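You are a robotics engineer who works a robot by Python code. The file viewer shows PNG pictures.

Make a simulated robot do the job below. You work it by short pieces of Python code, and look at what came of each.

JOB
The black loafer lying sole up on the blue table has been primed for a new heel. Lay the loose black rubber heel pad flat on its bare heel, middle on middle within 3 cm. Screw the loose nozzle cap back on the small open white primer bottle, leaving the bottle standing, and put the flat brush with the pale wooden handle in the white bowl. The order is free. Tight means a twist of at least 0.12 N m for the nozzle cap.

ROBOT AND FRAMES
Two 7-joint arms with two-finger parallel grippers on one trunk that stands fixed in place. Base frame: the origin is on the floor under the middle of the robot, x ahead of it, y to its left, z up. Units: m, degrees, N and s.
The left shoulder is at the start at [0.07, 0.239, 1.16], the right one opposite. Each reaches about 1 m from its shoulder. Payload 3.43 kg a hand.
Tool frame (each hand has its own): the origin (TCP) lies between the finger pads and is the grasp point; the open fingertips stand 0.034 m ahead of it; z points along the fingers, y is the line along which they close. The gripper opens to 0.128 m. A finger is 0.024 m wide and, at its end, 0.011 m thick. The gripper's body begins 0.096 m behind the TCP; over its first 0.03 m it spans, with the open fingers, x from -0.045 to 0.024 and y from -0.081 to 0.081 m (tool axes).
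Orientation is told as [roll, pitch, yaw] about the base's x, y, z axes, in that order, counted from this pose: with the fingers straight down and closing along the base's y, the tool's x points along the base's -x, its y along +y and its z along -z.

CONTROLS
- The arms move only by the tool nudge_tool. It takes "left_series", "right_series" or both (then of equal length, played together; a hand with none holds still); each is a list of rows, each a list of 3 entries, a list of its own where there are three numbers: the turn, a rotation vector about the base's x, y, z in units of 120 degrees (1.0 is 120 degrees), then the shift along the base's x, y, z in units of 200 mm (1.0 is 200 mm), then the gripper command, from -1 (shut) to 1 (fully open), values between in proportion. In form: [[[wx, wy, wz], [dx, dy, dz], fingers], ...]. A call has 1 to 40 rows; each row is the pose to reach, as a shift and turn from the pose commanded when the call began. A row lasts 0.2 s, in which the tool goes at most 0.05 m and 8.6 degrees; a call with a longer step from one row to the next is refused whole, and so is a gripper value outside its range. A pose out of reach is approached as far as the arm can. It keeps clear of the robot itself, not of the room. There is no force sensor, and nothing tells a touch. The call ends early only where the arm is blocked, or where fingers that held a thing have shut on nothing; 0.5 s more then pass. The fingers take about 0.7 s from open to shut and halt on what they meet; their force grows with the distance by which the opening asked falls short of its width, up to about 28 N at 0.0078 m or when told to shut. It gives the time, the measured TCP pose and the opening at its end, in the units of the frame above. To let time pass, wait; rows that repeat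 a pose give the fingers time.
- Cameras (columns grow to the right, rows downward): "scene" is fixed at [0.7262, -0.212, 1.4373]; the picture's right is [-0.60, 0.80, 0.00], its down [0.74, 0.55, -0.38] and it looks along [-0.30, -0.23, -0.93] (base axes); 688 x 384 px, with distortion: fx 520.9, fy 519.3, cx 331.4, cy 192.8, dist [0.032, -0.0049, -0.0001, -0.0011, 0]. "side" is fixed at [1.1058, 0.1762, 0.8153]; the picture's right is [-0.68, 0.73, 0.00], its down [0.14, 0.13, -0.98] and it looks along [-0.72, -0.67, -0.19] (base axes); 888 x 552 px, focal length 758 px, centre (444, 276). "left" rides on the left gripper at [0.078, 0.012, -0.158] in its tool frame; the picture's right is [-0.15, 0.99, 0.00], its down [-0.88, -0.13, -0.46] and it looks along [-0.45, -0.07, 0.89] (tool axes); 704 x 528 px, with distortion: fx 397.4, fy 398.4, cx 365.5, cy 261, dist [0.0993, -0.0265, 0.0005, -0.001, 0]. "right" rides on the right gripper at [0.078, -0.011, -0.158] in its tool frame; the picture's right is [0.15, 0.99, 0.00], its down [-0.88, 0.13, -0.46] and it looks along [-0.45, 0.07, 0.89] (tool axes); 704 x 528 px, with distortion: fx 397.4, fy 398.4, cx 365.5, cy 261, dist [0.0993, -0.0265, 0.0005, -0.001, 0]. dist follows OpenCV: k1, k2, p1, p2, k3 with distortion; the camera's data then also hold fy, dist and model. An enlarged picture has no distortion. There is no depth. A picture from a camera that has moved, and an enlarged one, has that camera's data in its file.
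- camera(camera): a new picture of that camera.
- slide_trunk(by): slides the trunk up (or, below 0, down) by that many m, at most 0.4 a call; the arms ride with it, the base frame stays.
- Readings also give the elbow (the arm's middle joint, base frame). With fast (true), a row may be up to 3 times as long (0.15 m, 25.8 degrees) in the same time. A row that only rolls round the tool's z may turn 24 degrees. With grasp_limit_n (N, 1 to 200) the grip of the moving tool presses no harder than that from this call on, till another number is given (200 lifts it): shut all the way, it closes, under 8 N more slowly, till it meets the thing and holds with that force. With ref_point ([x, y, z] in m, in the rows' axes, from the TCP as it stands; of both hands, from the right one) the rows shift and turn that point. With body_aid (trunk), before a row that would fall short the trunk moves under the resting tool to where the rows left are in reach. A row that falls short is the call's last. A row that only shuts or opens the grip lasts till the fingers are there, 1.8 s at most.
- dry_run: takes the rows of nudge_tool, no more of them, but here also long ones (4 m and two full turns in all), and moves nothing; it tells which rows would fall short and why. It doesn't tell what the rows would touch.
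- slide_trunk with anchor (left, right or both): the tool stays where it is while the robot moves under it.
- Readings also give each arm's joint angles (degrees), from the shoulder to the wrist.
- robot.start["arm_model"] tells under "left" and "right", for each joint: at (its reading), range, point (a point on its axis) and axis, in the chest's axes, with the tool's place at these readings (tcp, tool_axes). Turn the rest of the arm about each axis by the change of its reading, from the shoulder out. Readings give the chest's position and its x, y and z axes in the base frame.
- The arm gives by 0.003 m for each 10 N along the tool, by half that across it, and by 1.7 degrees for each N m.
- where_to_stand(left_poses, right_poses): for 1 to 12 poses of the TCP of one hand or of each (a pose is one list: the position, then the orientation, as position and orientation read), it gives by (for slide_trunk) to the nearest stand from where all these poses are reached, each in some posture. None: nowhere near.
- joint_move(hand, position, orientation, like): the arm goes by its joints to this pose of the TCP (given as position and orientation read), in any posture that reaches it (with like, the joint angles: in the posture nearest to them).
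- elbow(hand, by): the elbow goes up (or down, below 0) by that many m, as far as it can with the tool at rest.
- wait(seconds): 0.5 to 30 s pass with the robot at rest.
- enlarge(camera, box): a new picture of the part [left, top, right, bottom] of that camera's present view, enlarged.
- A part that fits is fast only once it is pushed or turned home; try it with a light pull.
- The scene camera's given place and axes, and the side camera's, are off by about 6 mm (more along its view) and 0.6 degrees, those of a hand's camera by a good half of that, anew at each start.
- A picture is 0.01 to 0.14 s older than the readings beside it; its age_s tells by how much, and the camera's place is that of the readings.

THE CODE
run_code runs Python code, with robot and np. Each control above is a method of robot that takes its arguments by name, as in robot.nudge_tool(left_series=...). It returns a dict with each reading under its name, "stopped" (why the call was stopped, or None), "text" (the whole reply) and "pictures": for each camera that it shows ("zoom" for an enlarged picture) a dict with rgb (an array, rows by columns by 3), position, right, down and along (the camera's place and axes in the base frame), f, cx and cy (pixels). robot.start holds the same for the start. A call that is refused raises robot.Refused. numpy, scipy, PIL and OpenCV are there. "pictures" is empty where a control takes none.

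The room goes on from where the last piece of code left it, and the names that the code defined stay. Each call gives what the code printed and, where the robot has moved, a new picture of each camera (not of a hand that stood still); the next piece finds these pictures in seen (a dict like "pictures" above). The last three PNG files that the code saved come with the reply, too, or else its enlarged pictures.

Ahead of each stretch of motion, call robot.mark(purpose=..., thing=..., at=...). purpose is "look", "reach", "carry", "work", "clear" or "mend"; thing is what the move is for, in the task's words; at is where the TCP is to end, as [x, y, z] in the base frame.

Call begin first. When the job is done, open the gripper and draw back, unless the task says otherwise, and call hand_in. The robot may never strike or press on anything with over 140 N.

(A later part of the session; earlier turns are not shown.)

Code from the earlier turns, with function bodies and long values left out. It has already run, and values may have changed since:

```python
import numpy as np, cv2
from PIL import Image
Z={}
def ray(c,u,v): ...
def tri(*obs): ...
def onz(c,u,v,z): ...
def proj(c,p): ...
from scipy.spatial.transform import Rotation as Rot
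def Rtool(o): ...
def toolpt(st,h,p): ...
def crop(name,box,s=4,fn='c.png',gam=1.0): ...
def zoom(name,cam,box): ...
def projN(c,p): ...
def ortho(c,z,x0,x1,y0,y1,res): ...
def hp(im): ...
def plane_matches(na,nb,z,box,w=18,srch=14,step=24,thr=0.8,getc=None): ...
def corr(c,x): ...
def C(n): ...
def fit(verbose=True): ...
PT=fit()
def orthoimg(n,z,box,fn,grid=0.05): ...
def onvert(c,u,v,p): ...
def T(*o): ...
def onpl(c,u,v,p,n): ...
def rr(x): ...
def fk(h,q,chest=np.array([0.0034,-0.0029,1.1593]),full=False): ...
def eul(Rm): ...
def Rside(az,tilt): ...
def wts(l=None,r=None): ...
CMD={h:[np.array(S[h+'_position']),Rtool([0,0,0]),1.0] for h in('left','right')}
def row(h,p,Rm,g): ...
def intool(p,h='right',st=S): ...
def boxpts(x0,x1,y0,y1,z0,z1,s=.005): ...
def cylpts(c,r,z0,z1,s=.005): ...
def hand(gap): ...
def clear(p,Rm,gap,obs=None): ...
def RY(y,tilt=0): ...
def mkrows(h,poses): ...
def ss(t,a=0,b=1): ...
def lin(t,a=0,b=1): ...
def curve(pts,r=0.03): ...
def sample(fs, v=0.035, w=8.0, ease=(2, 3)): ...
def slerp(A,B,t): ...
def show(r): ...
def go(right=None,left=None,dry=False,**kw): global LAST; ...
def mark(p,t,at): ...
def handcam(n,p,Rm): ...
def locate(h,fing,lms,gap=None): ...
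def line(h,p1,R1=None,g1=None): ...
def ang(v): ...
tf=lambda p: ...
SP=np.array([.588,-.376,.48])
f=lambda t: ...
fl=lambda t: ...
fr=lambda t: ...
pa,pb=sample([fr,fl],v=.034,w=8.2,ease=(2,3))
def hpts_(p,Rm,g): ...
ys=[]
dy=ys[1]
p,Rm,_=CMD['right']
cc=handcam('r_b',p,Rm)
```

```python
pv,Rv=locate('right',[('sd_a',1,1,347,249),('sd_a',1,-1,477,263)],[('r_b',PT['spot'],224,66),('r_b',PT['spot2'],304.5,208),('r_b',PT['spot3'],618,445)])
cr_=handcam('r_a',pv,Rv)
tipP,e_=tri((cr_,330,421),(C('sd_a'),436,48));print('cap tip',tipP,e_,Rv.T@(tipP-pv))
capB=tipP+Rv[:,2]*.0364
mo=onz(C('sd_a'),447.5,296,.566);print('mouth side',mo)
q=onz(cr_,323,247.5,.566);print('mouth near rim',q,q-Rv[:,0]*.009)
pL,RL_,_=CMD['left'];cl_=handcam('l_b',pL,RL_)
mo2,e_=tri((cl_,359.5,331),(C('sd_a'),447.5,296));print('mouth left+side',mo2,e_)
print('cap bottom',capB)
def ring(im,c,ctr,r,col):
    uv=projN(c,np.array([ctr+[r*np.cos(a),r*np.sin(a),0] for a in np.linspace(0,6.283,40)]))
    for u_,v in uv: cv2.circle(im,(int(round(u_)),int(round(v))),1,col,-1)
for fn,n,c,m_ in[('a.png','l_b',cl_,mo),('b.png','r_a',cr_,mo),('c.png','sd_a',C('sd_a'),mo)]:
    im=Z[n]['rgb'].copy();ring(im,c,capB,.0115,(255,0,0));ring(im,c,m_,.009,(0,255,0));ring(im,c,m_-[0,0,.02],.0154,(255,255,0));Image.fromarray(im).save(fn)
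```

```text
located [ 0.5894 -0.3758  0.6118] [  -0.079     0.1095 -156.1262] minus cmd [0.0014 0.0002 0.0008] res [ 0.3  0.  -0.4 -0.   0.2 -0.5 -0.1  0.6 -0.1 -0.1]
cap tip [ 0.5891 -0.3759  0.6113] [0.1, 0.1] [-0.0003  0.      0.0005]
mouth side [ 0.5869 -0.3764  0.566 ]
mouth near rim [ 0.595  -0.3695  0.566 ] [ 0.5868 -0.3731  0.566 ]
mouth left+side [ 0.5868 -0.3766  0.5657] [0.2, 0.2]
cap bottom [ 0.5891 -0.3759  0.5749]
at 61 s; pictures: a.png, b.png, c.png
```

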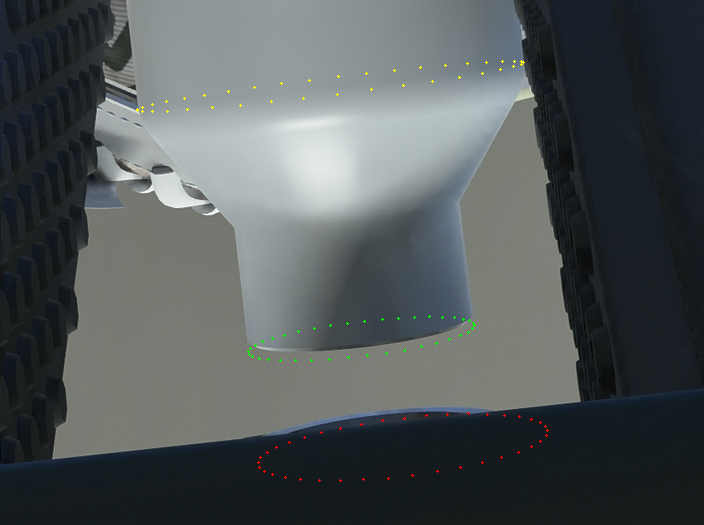

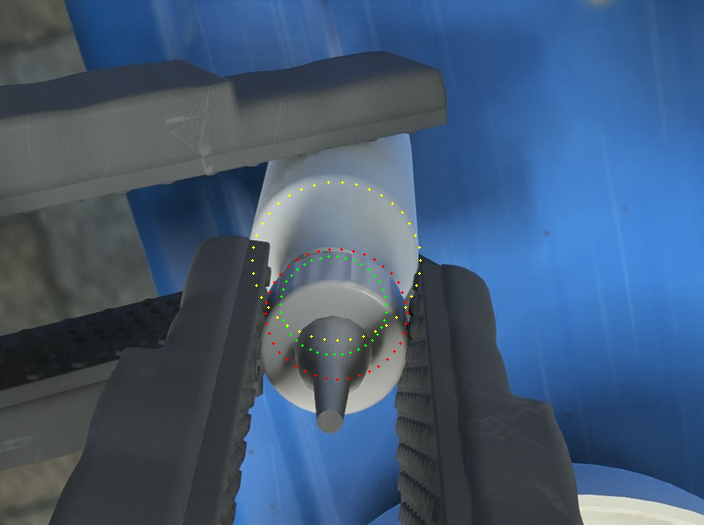

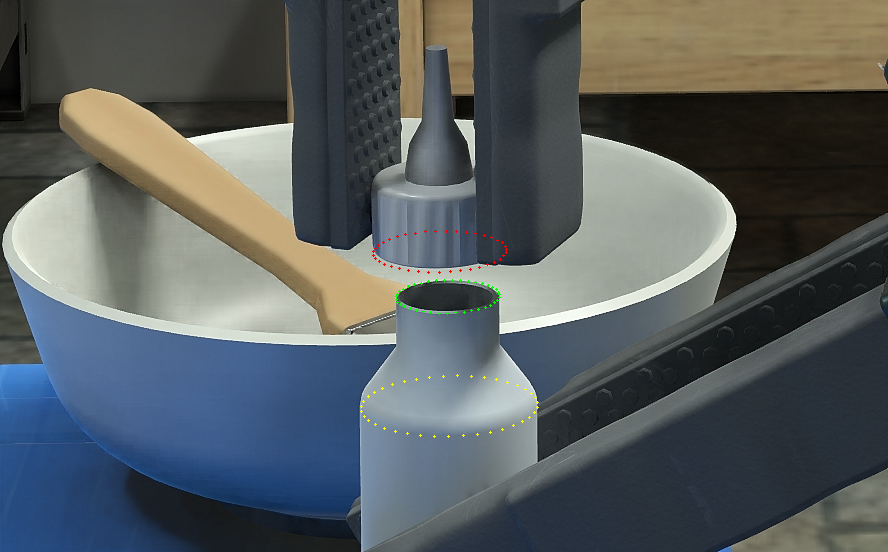

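```python
p,Rm,_=CMD['right'];dxy=np.array([-.0019,-.0002,0])
mark('carry','nozzle cap',p+dxy+[0,0,-.017])
go([(p+dxy*a+[0,0,-d],Rm,0.0) for a,d in[(.8,.003),(1,.007),(1,.011),(1,.0145),(1,.017)]])
zoom('l_b','left',[320,285,438,373]);zoom('sd_a','side',[320,330,468,422]);zoom('r_a','right',[260,140,460,300])
```

```text
t 63.1 stopped None chest [0.0035, -0.0015, 0.8482]
  right [0.5864, -0.3781, 0.5976] [-0.1, 0.4, -155.9] 0.0223 [78.6, 58.3, -76.2, 103.4, 84.9, -94.9, -160.0]
  left [0.5788, -0.3669, 0.5252] [-0.2, -59.9, -54.8] 0.0292 [62.2, -9.1, -89.7, 82.6, 17.0, -46.4, 54.9]
at 63 s; pictures: scene, right, side, 219_zoom.png, 220_zoom.png, 221_zoom.png
```

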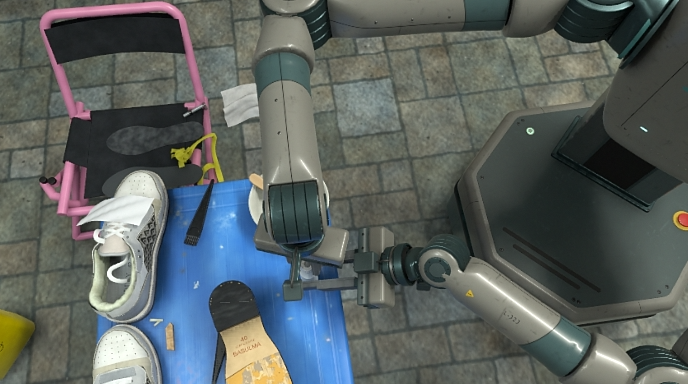

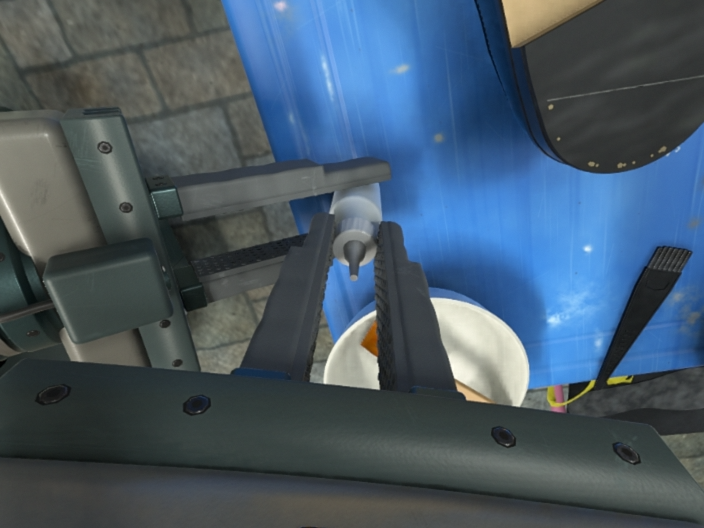

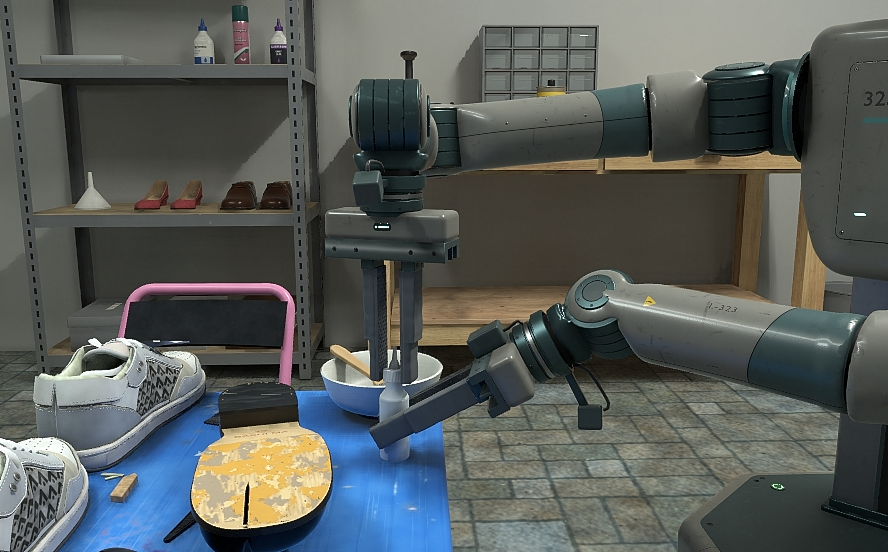

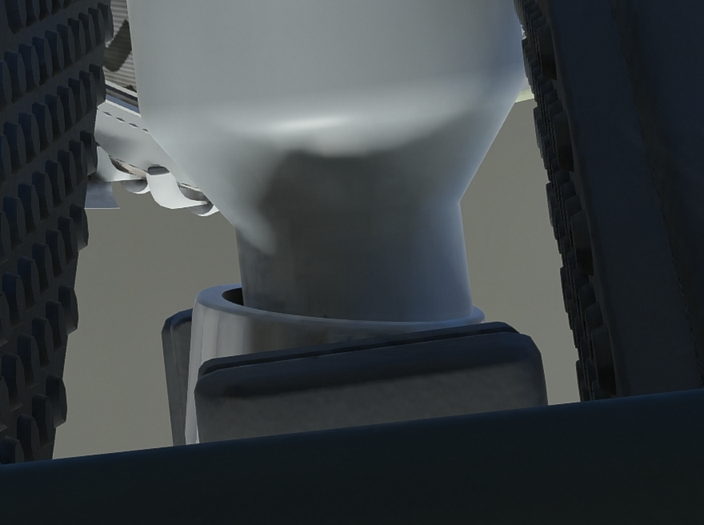

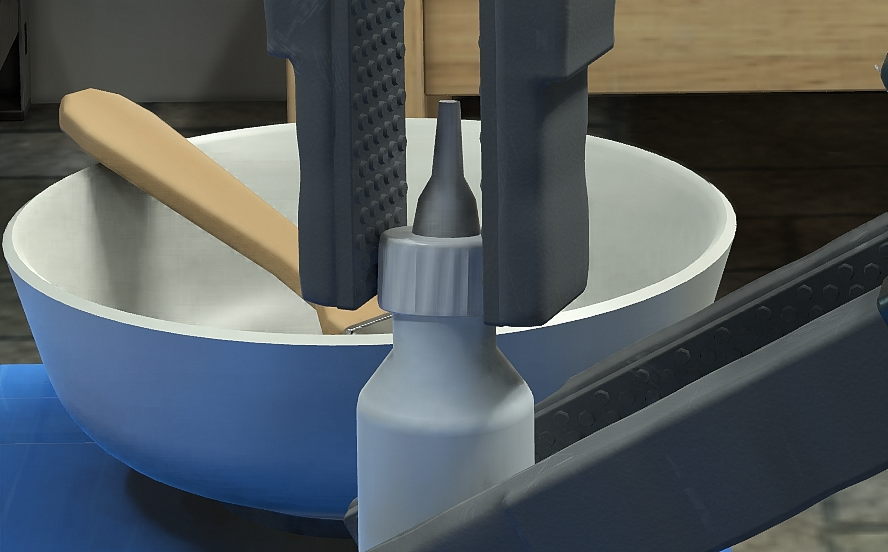

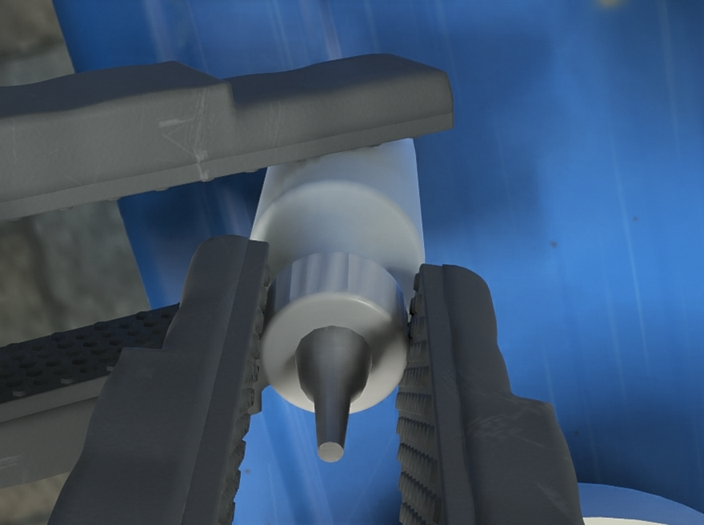

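```python
zoom('r_b','right',[300,40,620,280])
def blob(n,uv,w=16,ch=0):
    im=Z[n]['rgb'][...,ch].astype(float);u_,v=uv
    for _ in range(4):
        a,b=int(round(u_)),int(round(v));pch=im[b-w:b+w+1,a-w:a+w+1];pch=np.clip(pch-(np.median(pch)+pch.max())/2,0,None)
        yy,xx=np.mgrid[-w:w+1,-w:w+1];u_,v=a+(pch*xx).sum()/pch.sum(),b+(pch*yy).sum()/pch.sum()
    return u_,v
def spots(n,keys=('spot','spot2','spot3'),dp=0):
    p,Rm,_=CMD['right'];cc=handcam(n,p+dp,Rm);return [(n,PT[k],*blob(n,proj(cc,PT[k]))) for k in keys]
sp=spots('r_b');print([s[2:] for s in sp])
pv,Rv=locate('right',[('sd_a',1,1,353,309),('sd_a',1,-1,484,324)],sp)
cr_=handcam('r_a',pv,Rv)
tipP,e_=tri((cr_,331,452),(C('sd_a'),449.5,101));print('cap tip',tipP,e_,Rv.T@(tipP-pv))
topP,e_=tri((cr_,334,352),(C('sd_a'),446,233));print('cap top',topP,e_,Rv.T@(topP-pv))
ax=(tipP-topP)/np.linalg.norm(tipP-topP);print('axis',ax,np.degrees(np.arccos(ax[2])),'bottom',tipP-ax*.0355)
crop('l_b',(140,220,560,460),2,'a.png',.6)
```

```text
[(np.float64(228.1698365925529), np.float64(59.68309670506295)), (np.float64(309.8654693324297), np.float64(208.6065740426974)), (np.float64(634.5180149558124), np.float64(455.6036709721278))]
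located [ 0.5869 -0.3771  0.6   ] [  -0.0003    0.448  -155.9329] minus cmd [ 0.0008 -0.0009  0.006 ] res [ 0.8  0.4 -1.4 -0.   0.2 -0.3  1.   0.5 -0.4 -0.5]
cap tip [ 0.5826 -0.3798  0.5996] [0.0, 0.0] [-0.0051  0.0007  0.0003]
cap top [ 0.5867 -0.377   0.5772] [0.2, 0.2] [-0.0004 -0.0002  0.0227]
axis [-0.18   -0.1224  0.976 ] 12.571304968651782 bottom [ 0.589  -0.3754  0.565 ]
at 63 s; pictures: a.png
```

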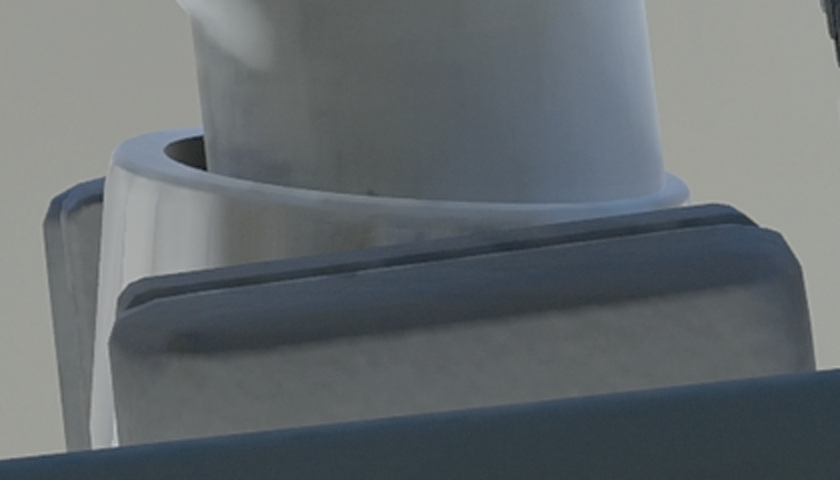

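```python
pL,RL_,_=CMD['left'];cl_=handcam('l_b',pL,RL_)
for sy in(-1,1):
    for yy in(.0119,.0150):
        print(sy,yy,[proj(cl_,pv+Rv@[sx*.0118,sy*yy,.032]).round(1) for sx in(-1,1)])
zoom('l_c','left',[400,50,700,275]);zoom('l_d','left',[0,150,300,375])
cc=handcam('l_c',pL,RL_)
for k in('spot','spot2'): print(k,proj(cc,PT[k]))
print('axis in side',proj(C('sd_a'),pv+Rv[:,2]*.036))
crop('l_b',(140,260,600,460),2,'a.png',.5);Image.fromarray(Z['l_c']['rgb']).save('b.png')
```

```text
-1 0.0119 [array([230.1, 406.1]), array([542.3, 363.5])]
-1 0.015 [array([234.2, 413.1]), array([551.8, 369.6])]
1 0.0119 [array([202.7, 360. ]), array([478.8, 323.1])]
1 0.015 [array([199.6, 354.8]), array([471.6, 318.5])]
spot [252.9246 251.139 ]
spot2 [ 62.5287 303.0132]
axis in side [444.3741 306.793 ]
at 63 s; pictures: a.png, b.png
```

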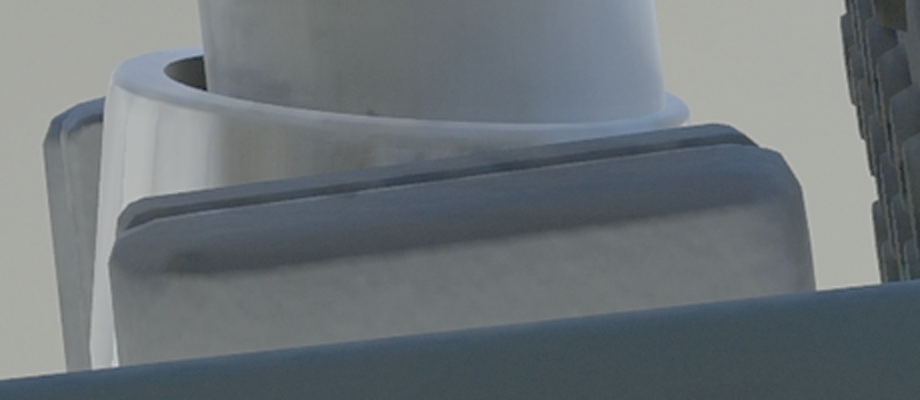

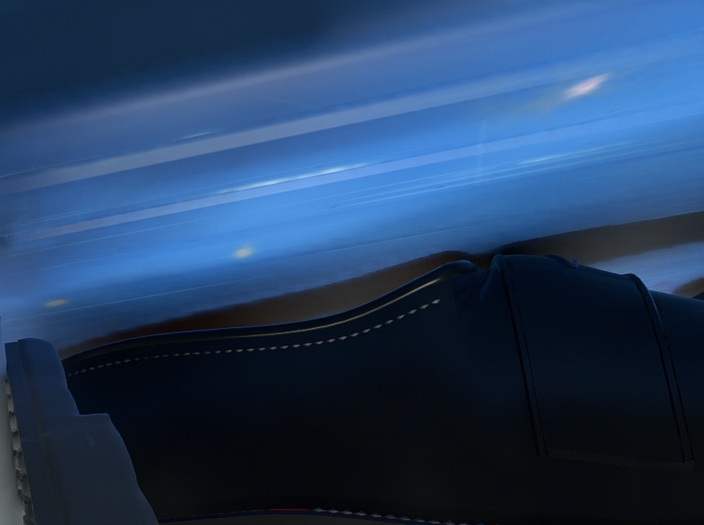

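```python
p,Rm,_=CMD['right'];dxy=np.array([.0019,.0018,0])
mark('mend','nozzle cap',p+dxy+[0,0,.005])
go([(p+dxy*a+[0,0,d],Rm,0.0) for a,d in[(0,.0045),(.3,.005),(.7,.005),(1,.005)]],grasp_limit_n=5)
zoom('l_b','left',[320,285,438,373]);zoom('sd_a','side',[320,330,468,422]);zoom('r_a','right',[260,140,460,300])
```

```text
t 64.5 stopped None chest [0.0029, -0.0022, 0.8497]
  right [0.5867, -0.3756, 0.5984] [-0.1, 0.0, -155.9] 0.0223 [78.9, 57.9, -76.1, 103.0, 85.1, -95.5, -159.9]
  left [0.5791, -0.3665, 0.525] [0.0, -59.8, -54.9] 0.029 [62.1, -9.0, -89.7, 82.8, 16.8, -46.6, 55.0]
at 64 s; pictures: scene, side, 227_zoom.png, 228_zoom.png, 229_zoom.png
```

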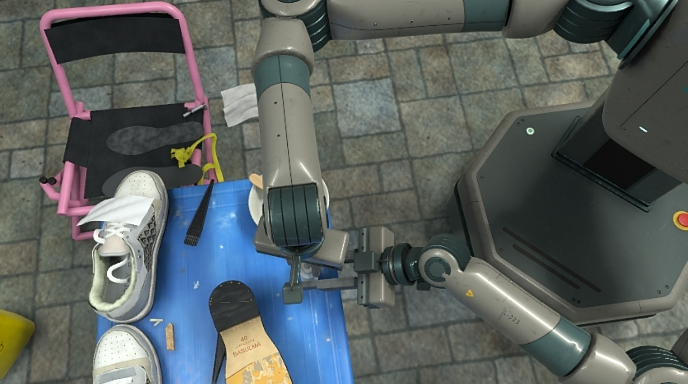

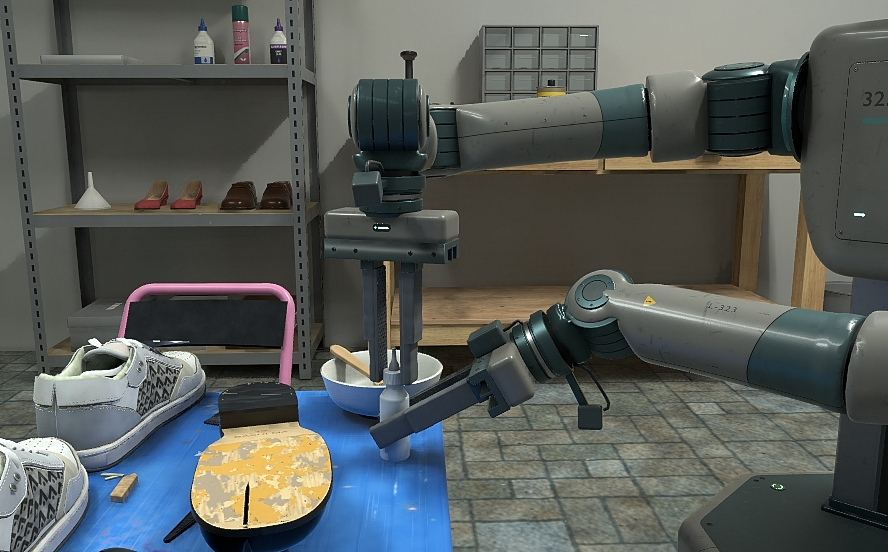

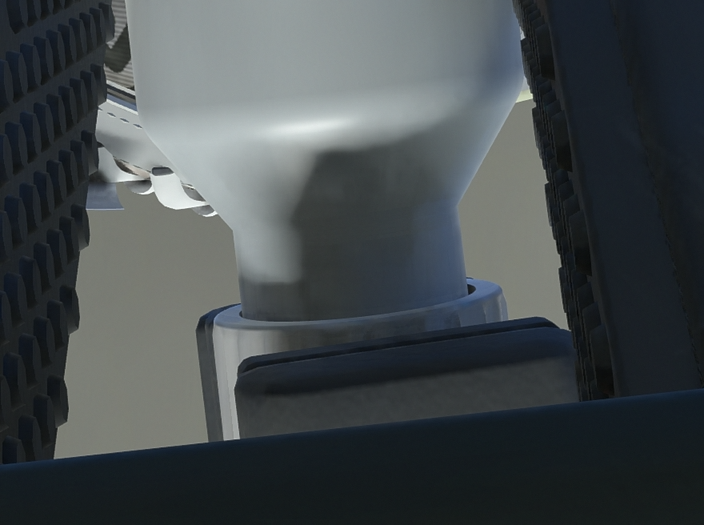

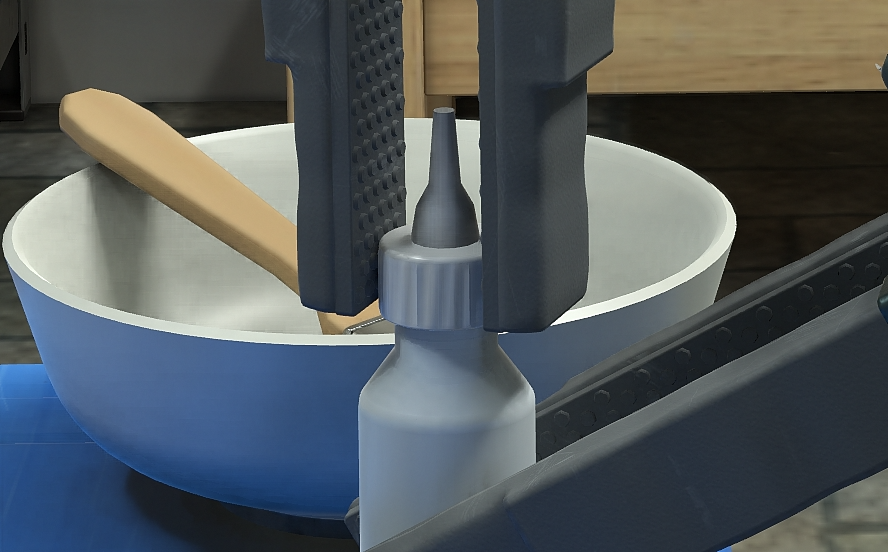

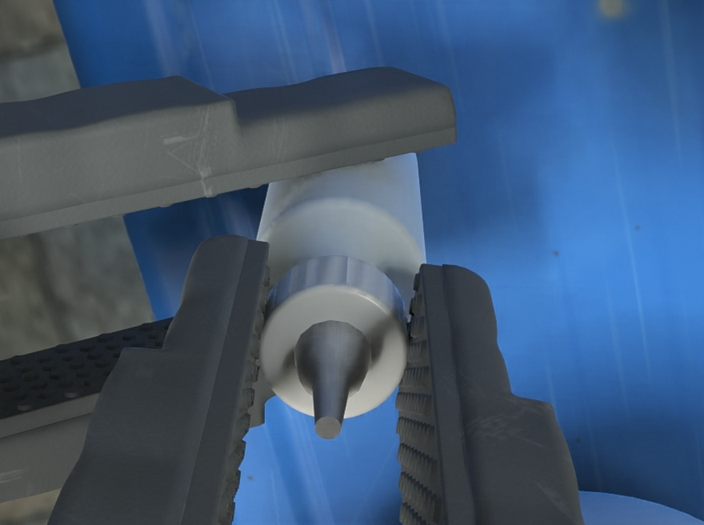

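```python
def capz(n='sd_a'):
    return None
p,Rm,_=CMD['right'];dxy=np.array([-.0005,-.0001,0])
MO=np.array([.5888,-.3746,.566])
print('tip before',onvert(C('sd_a'),443.5,110,MO))
mark('carry','nozzle cap',p+dxy+[0,0,-.0055])
go([(p+dxy*a+[0,0,-d],Rm,0.0) for a,d in[(.7,.002),(1,.004),(1,.0055)]])
zoom('l_b','left',[320,285,438,373]);zoom('sd_a','side',[320,330,468,422]);zoom('r_a','right',[260,140,460,300])
```

```text
tip before [ 0.5888 -0.3746  0.6004]
t 65.3 stopped None chest [0.0028, -0.0021, 0.8498]
  right [0.587, -0.3767, 0.5948] [-0.1, 0.1, -155.8] 0.0223 [78.5, 57.9, -76.2, 103.1, 84.7, -95.0, -159.9]
  left [0.5791, -0.3665, 0.525] [0.2, -59.9, -55.1] 0.029 [62.1, -9.1, -89.7, 82.7, 16.7, -46.6, 54.9]
at 65 s; pictures: scene, right, side, 232_zoom.png, 233_zoom.png, 234_zoom.png
```

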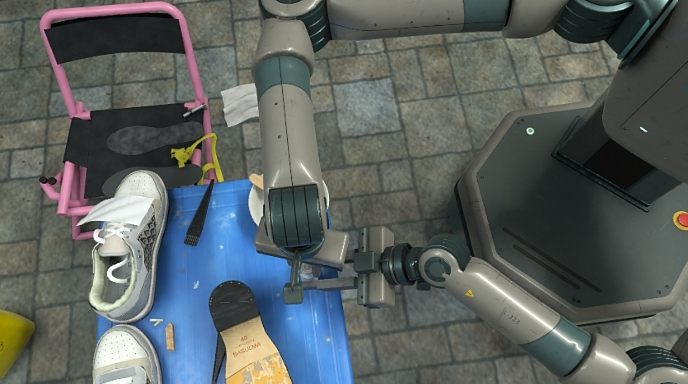

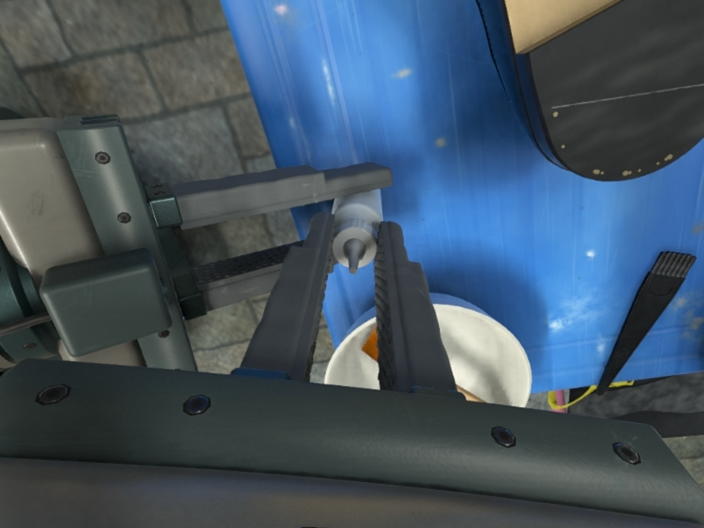

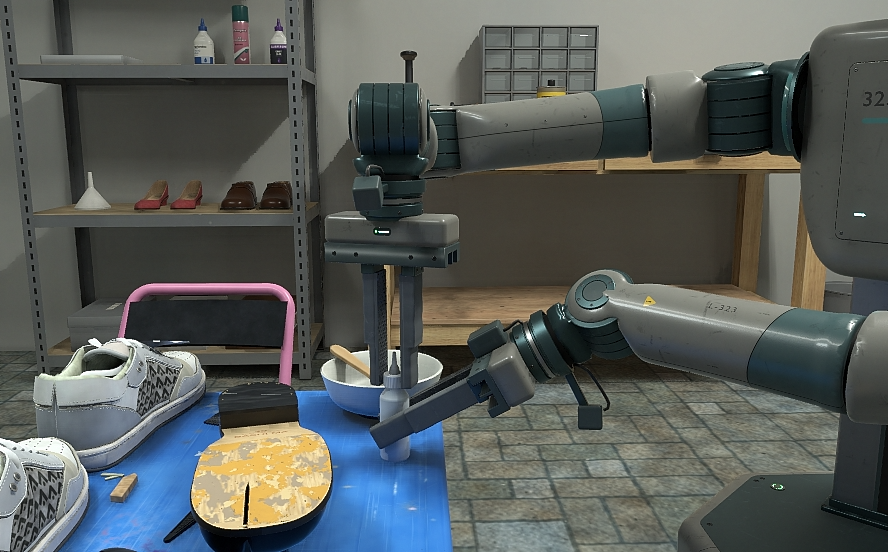

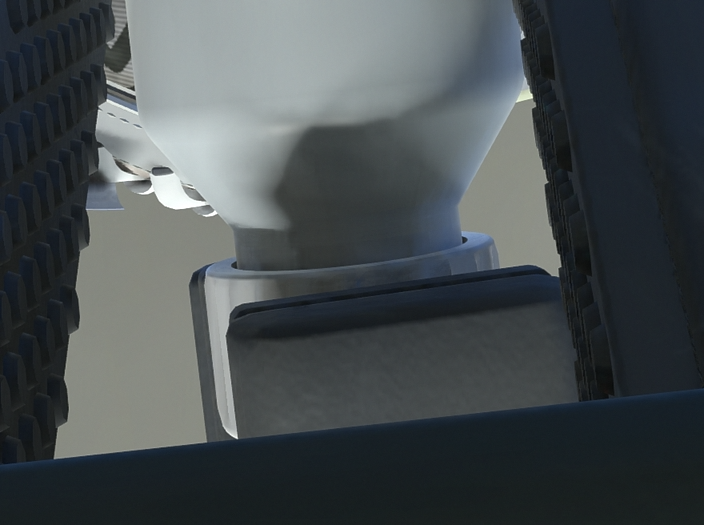

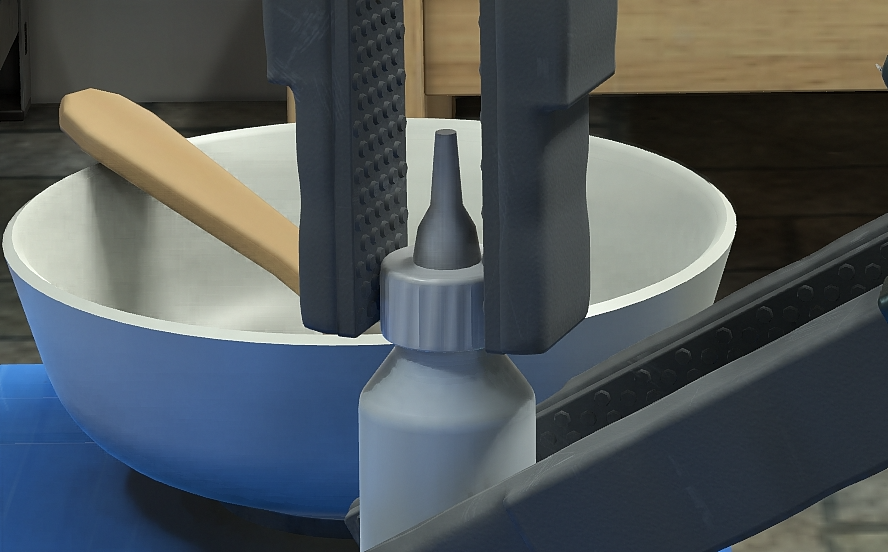

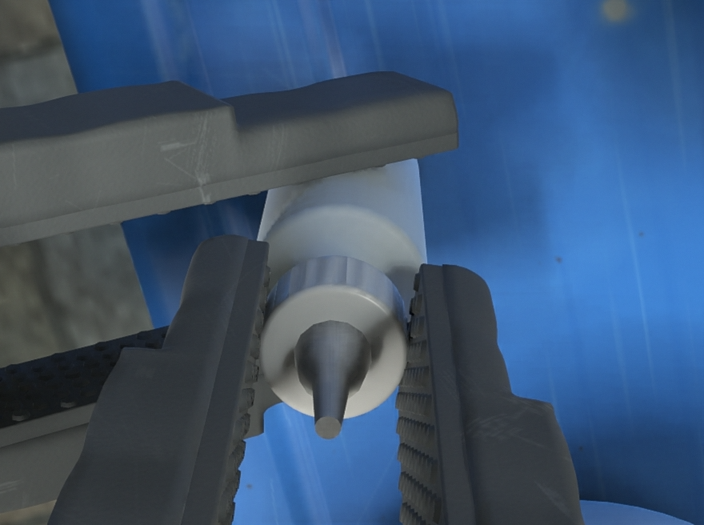

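```python
def snap(tag):
    zoom('l_'+tag,'left',[320,285,438,373]);zoom('sd_'+tag,'side',[320,330,468,422]);zoom('r_'+tag,'right',[296,200,414,288])
Z['lf0']=robot.camera(camera='left')['pictures']['left'];zoom('r_t0','right',[296,200,414,288]);Z['l_t0']=Z['l_b'];Z['sd_t0']=Z['sd_a']
def twist(angs,dz,**kw):
    p,Rm,_=CMD['right']
    return go([(p+[0,0,-dz*a/angs[-1]],Rot.from_euler('z',-a,degrees=True).as_matrix()@Rm,0.0) for a in angs],**kw)
mark('work','nozzle cap',CMD['right'][0]+[0,0,-.002])
twist([2,9,22,38,56,74,92,110,128,146,162,174,180],.0012,grasp_limit_n=16)
snap('t1')
```

```text
t 68.6 stopped None chest [0.0034, -0.0026, 0.8484]
  right [0.587, -0.3758, 0.5932] [0.0, 0.3, 24.1] 0.0222 [75.2, 57.3, -71.7, 102.9, 83.3, -97.5, 19.9]
  left [0.5798, -0.3666, 0.5252] [-0.7, -59.7, -54.3] 0.029 [62.3, -9.0, -89.6, 82.7, 17.3, -46.6, 54.9]
at 69 s; pictures: scene, right, side, 239_zoom.png, 240_zoom.png, 241_zoom.png
```

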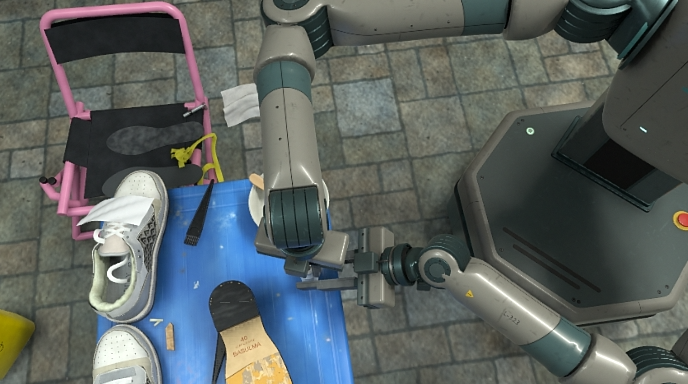

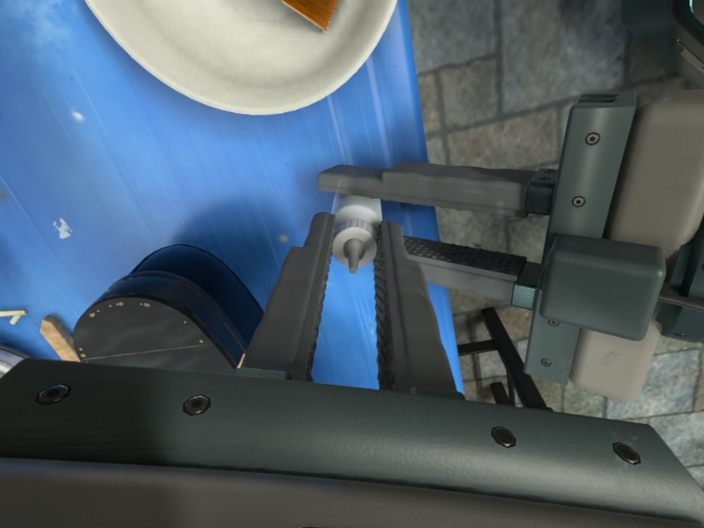

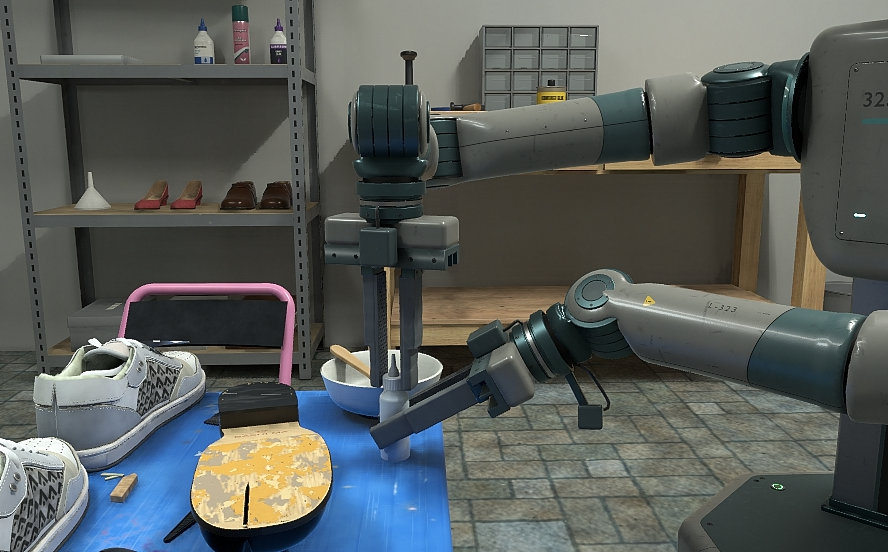

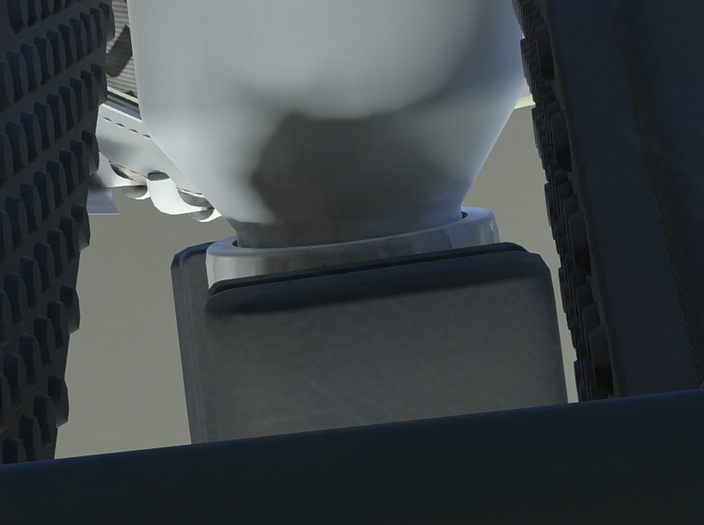

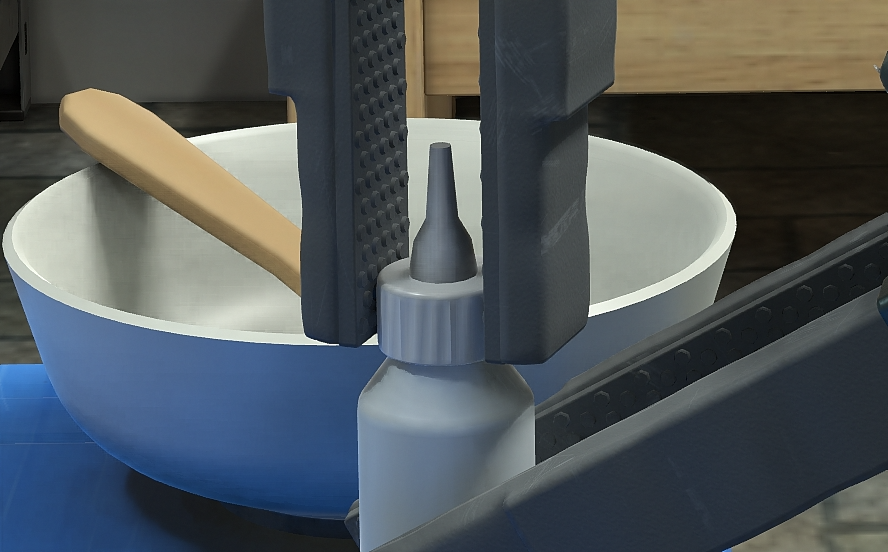

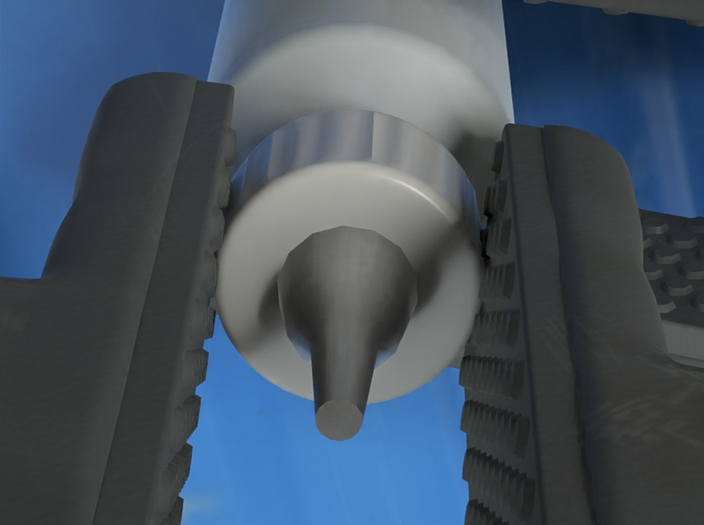

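```python
def cmp(ns,fn='a.png',box=(200,90,500,450),s=2,gam=.7):
    l,t,r,b=box
    a=np.hstack([Z[n]['rgb'][t:b,l:r] for n in ns]).astype(float)/255
    Image.fromarray(cv2.resize((a**gam*255).astype(np.uint8),None,fx=s,fy=s,interpolation=cv2.INTER_CUBIC)).save(fn)
cmp(['r_t0','r_t1'])
ct=handcam('r_t1',np.zeros(3),np.eye(3))
print('tip in tool',onz(ct,338.5,420.5,0.0),'top',onz(ct,348,281,.0237))
```

```text
tip in tool [-0.0012 -0.0002  0.    ] top [-0.0005 -0.0002  0.0237]
at 69 s; pictures: a.png
```

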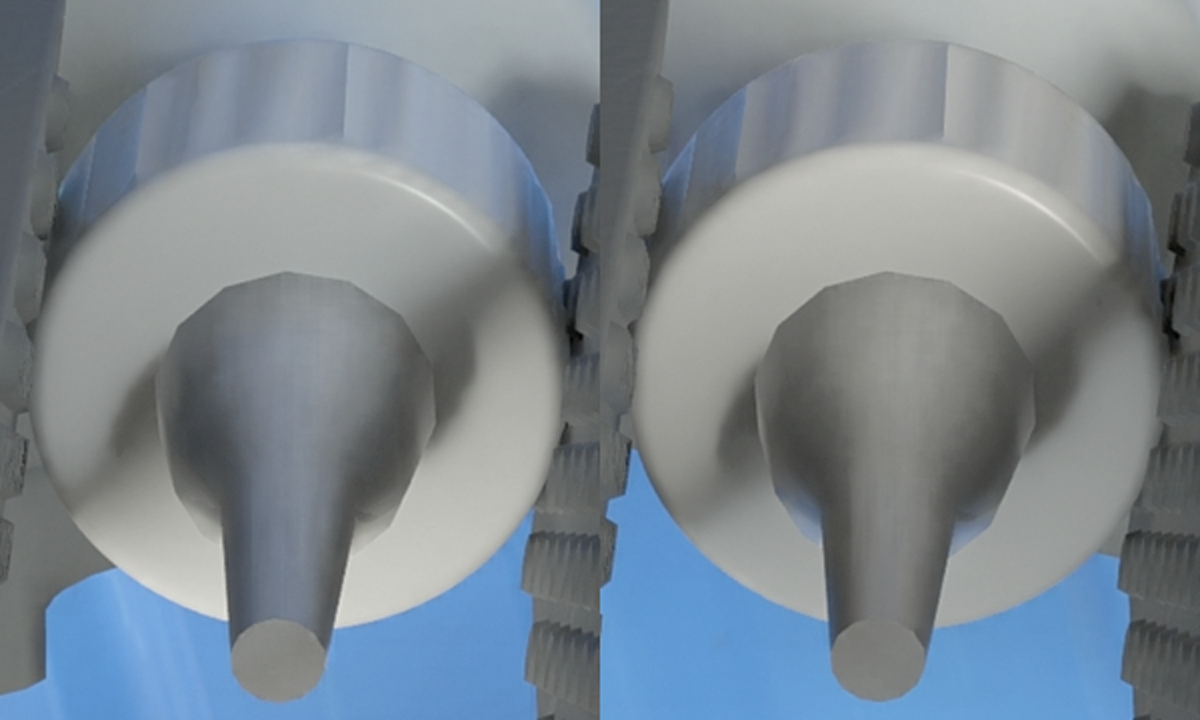

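```python
def twist(angs,d,**kw):
    p,Rm,_=CMD['right']
    return go([(p+np.array(d)*a/angs[-1],Rot.from_euler('z',-a,degrees=True).as_matrix()@Rm,0.0) for a in angs],**kw)
Z['lf1']=robot.camera(camera='left')['pictures']['left']
twist([6,18,34,50,66,80,92,101,106],[-.0006,.0003,-.0009])
snap('t2');Z['lf2']=robot.camera(camera='left')['pictures']['left']
cmp(['r_t1','r_t2']);Image.fromarray(Z['l_t2']['rgb']).save('b.png');Image.fromarray(Z['sd_t2']['rgb']).save('c.png')
```

```text
t 71.0 stopped None chest [0.0037, -0.0027, 0.848]
  right [0.5855, -0.3747, 0.5913] [0.0, -0.3, -81.6] 0.0223 [72.1, 56.7, -67.4, 103.4, 81.8, -99.5, 125.5]
  left [0.5795, -0.3657, 0.525] [0.0, -60.0, -55.2] 0.029 [62.3, -8.9, -89.8, 82.9, 17.2, -46.3, 54.7]
at 71 s; pictures: scene, right, side, a.png, b.png, c.png
```

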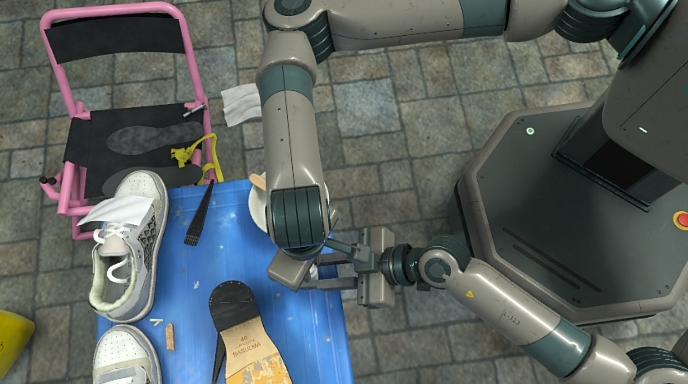

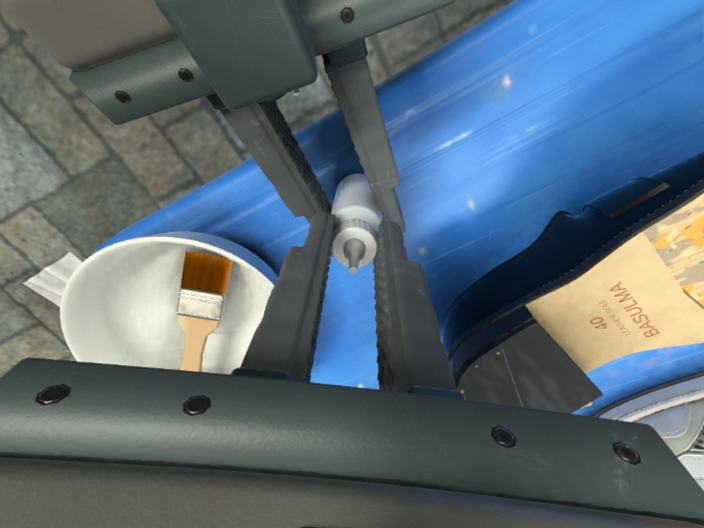

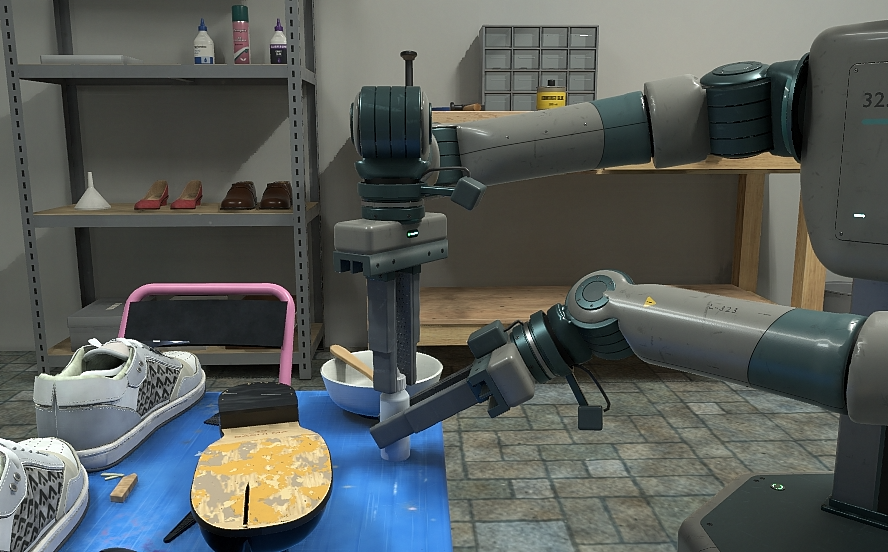

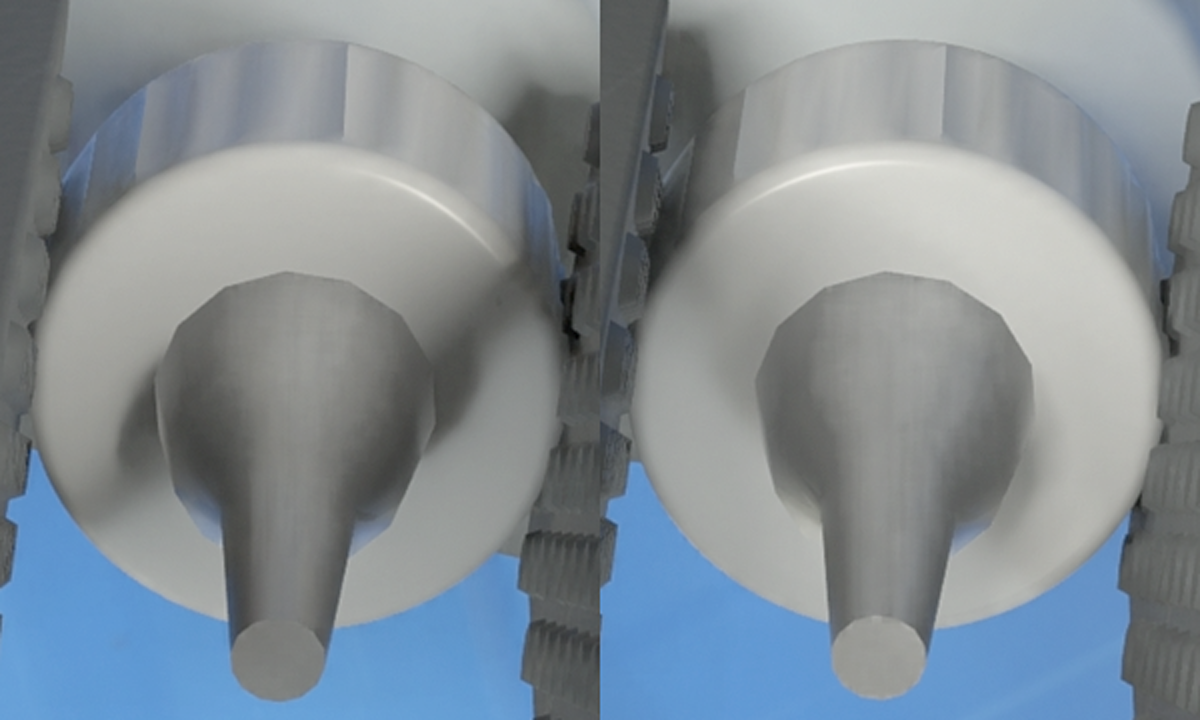

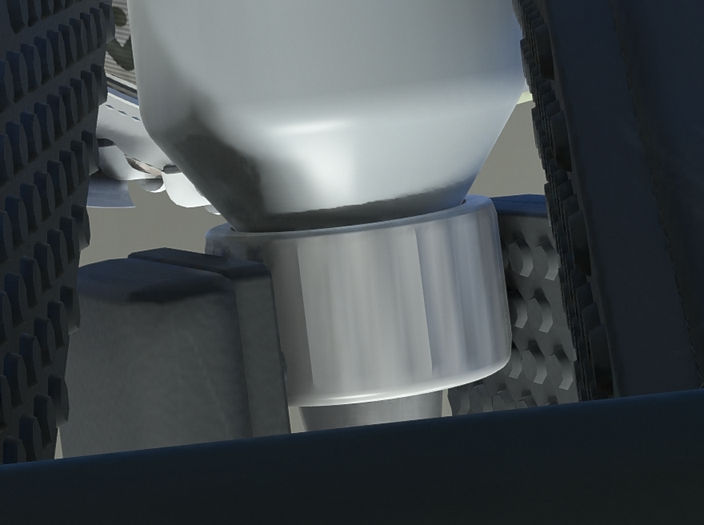

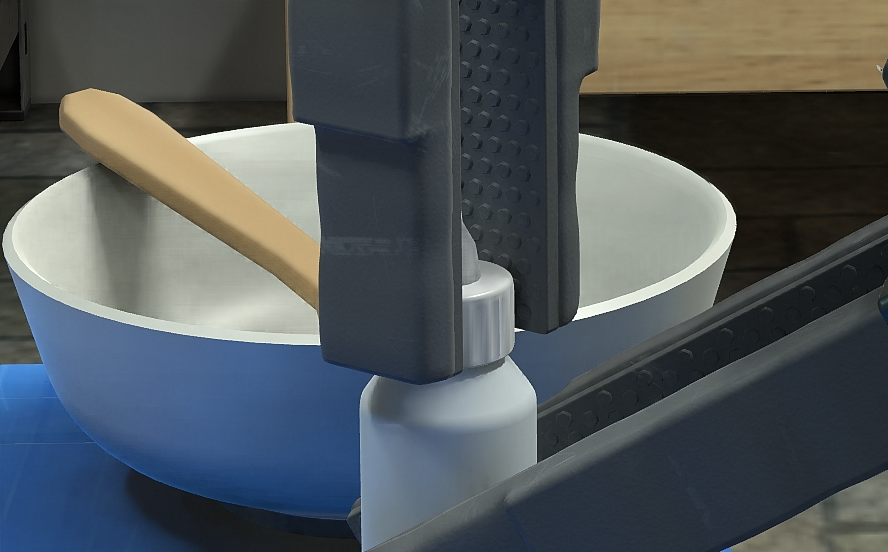

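```python
twist([5,12,19,25,30],[-.0001,0,-.0001])
snap('t3');Z['lf3']=robot.camera(camera='left')['pictures']['left']
cmp(['r_t2','r_t3']);cmp(['l_t2','l_t3'],'b.png',(150,100,560,450),1.5);Image.fromarray(Z['sd_t3']['rgb']).save('c.png')
```

```text
t 72.5 stopped None chest [0.0036, -0.0014, 0.8495]
  right [0.5869, -0.3754, 0.5908] [0.0, 0.3, -111.7] 0.0223 [71.4, 56.7, -66.6, 103.2, 81.7, -99.3, 155.4]
  left [0.5792, -0.3661, 0.525] [0.1, -59.9, -55.6] 0.029 [62.3, -9.0, -89.9, 82.7, 17.3, -46.1, 54.5]
at 73 s; pictures: scene, right, side, a.png, b.png, c.png
```

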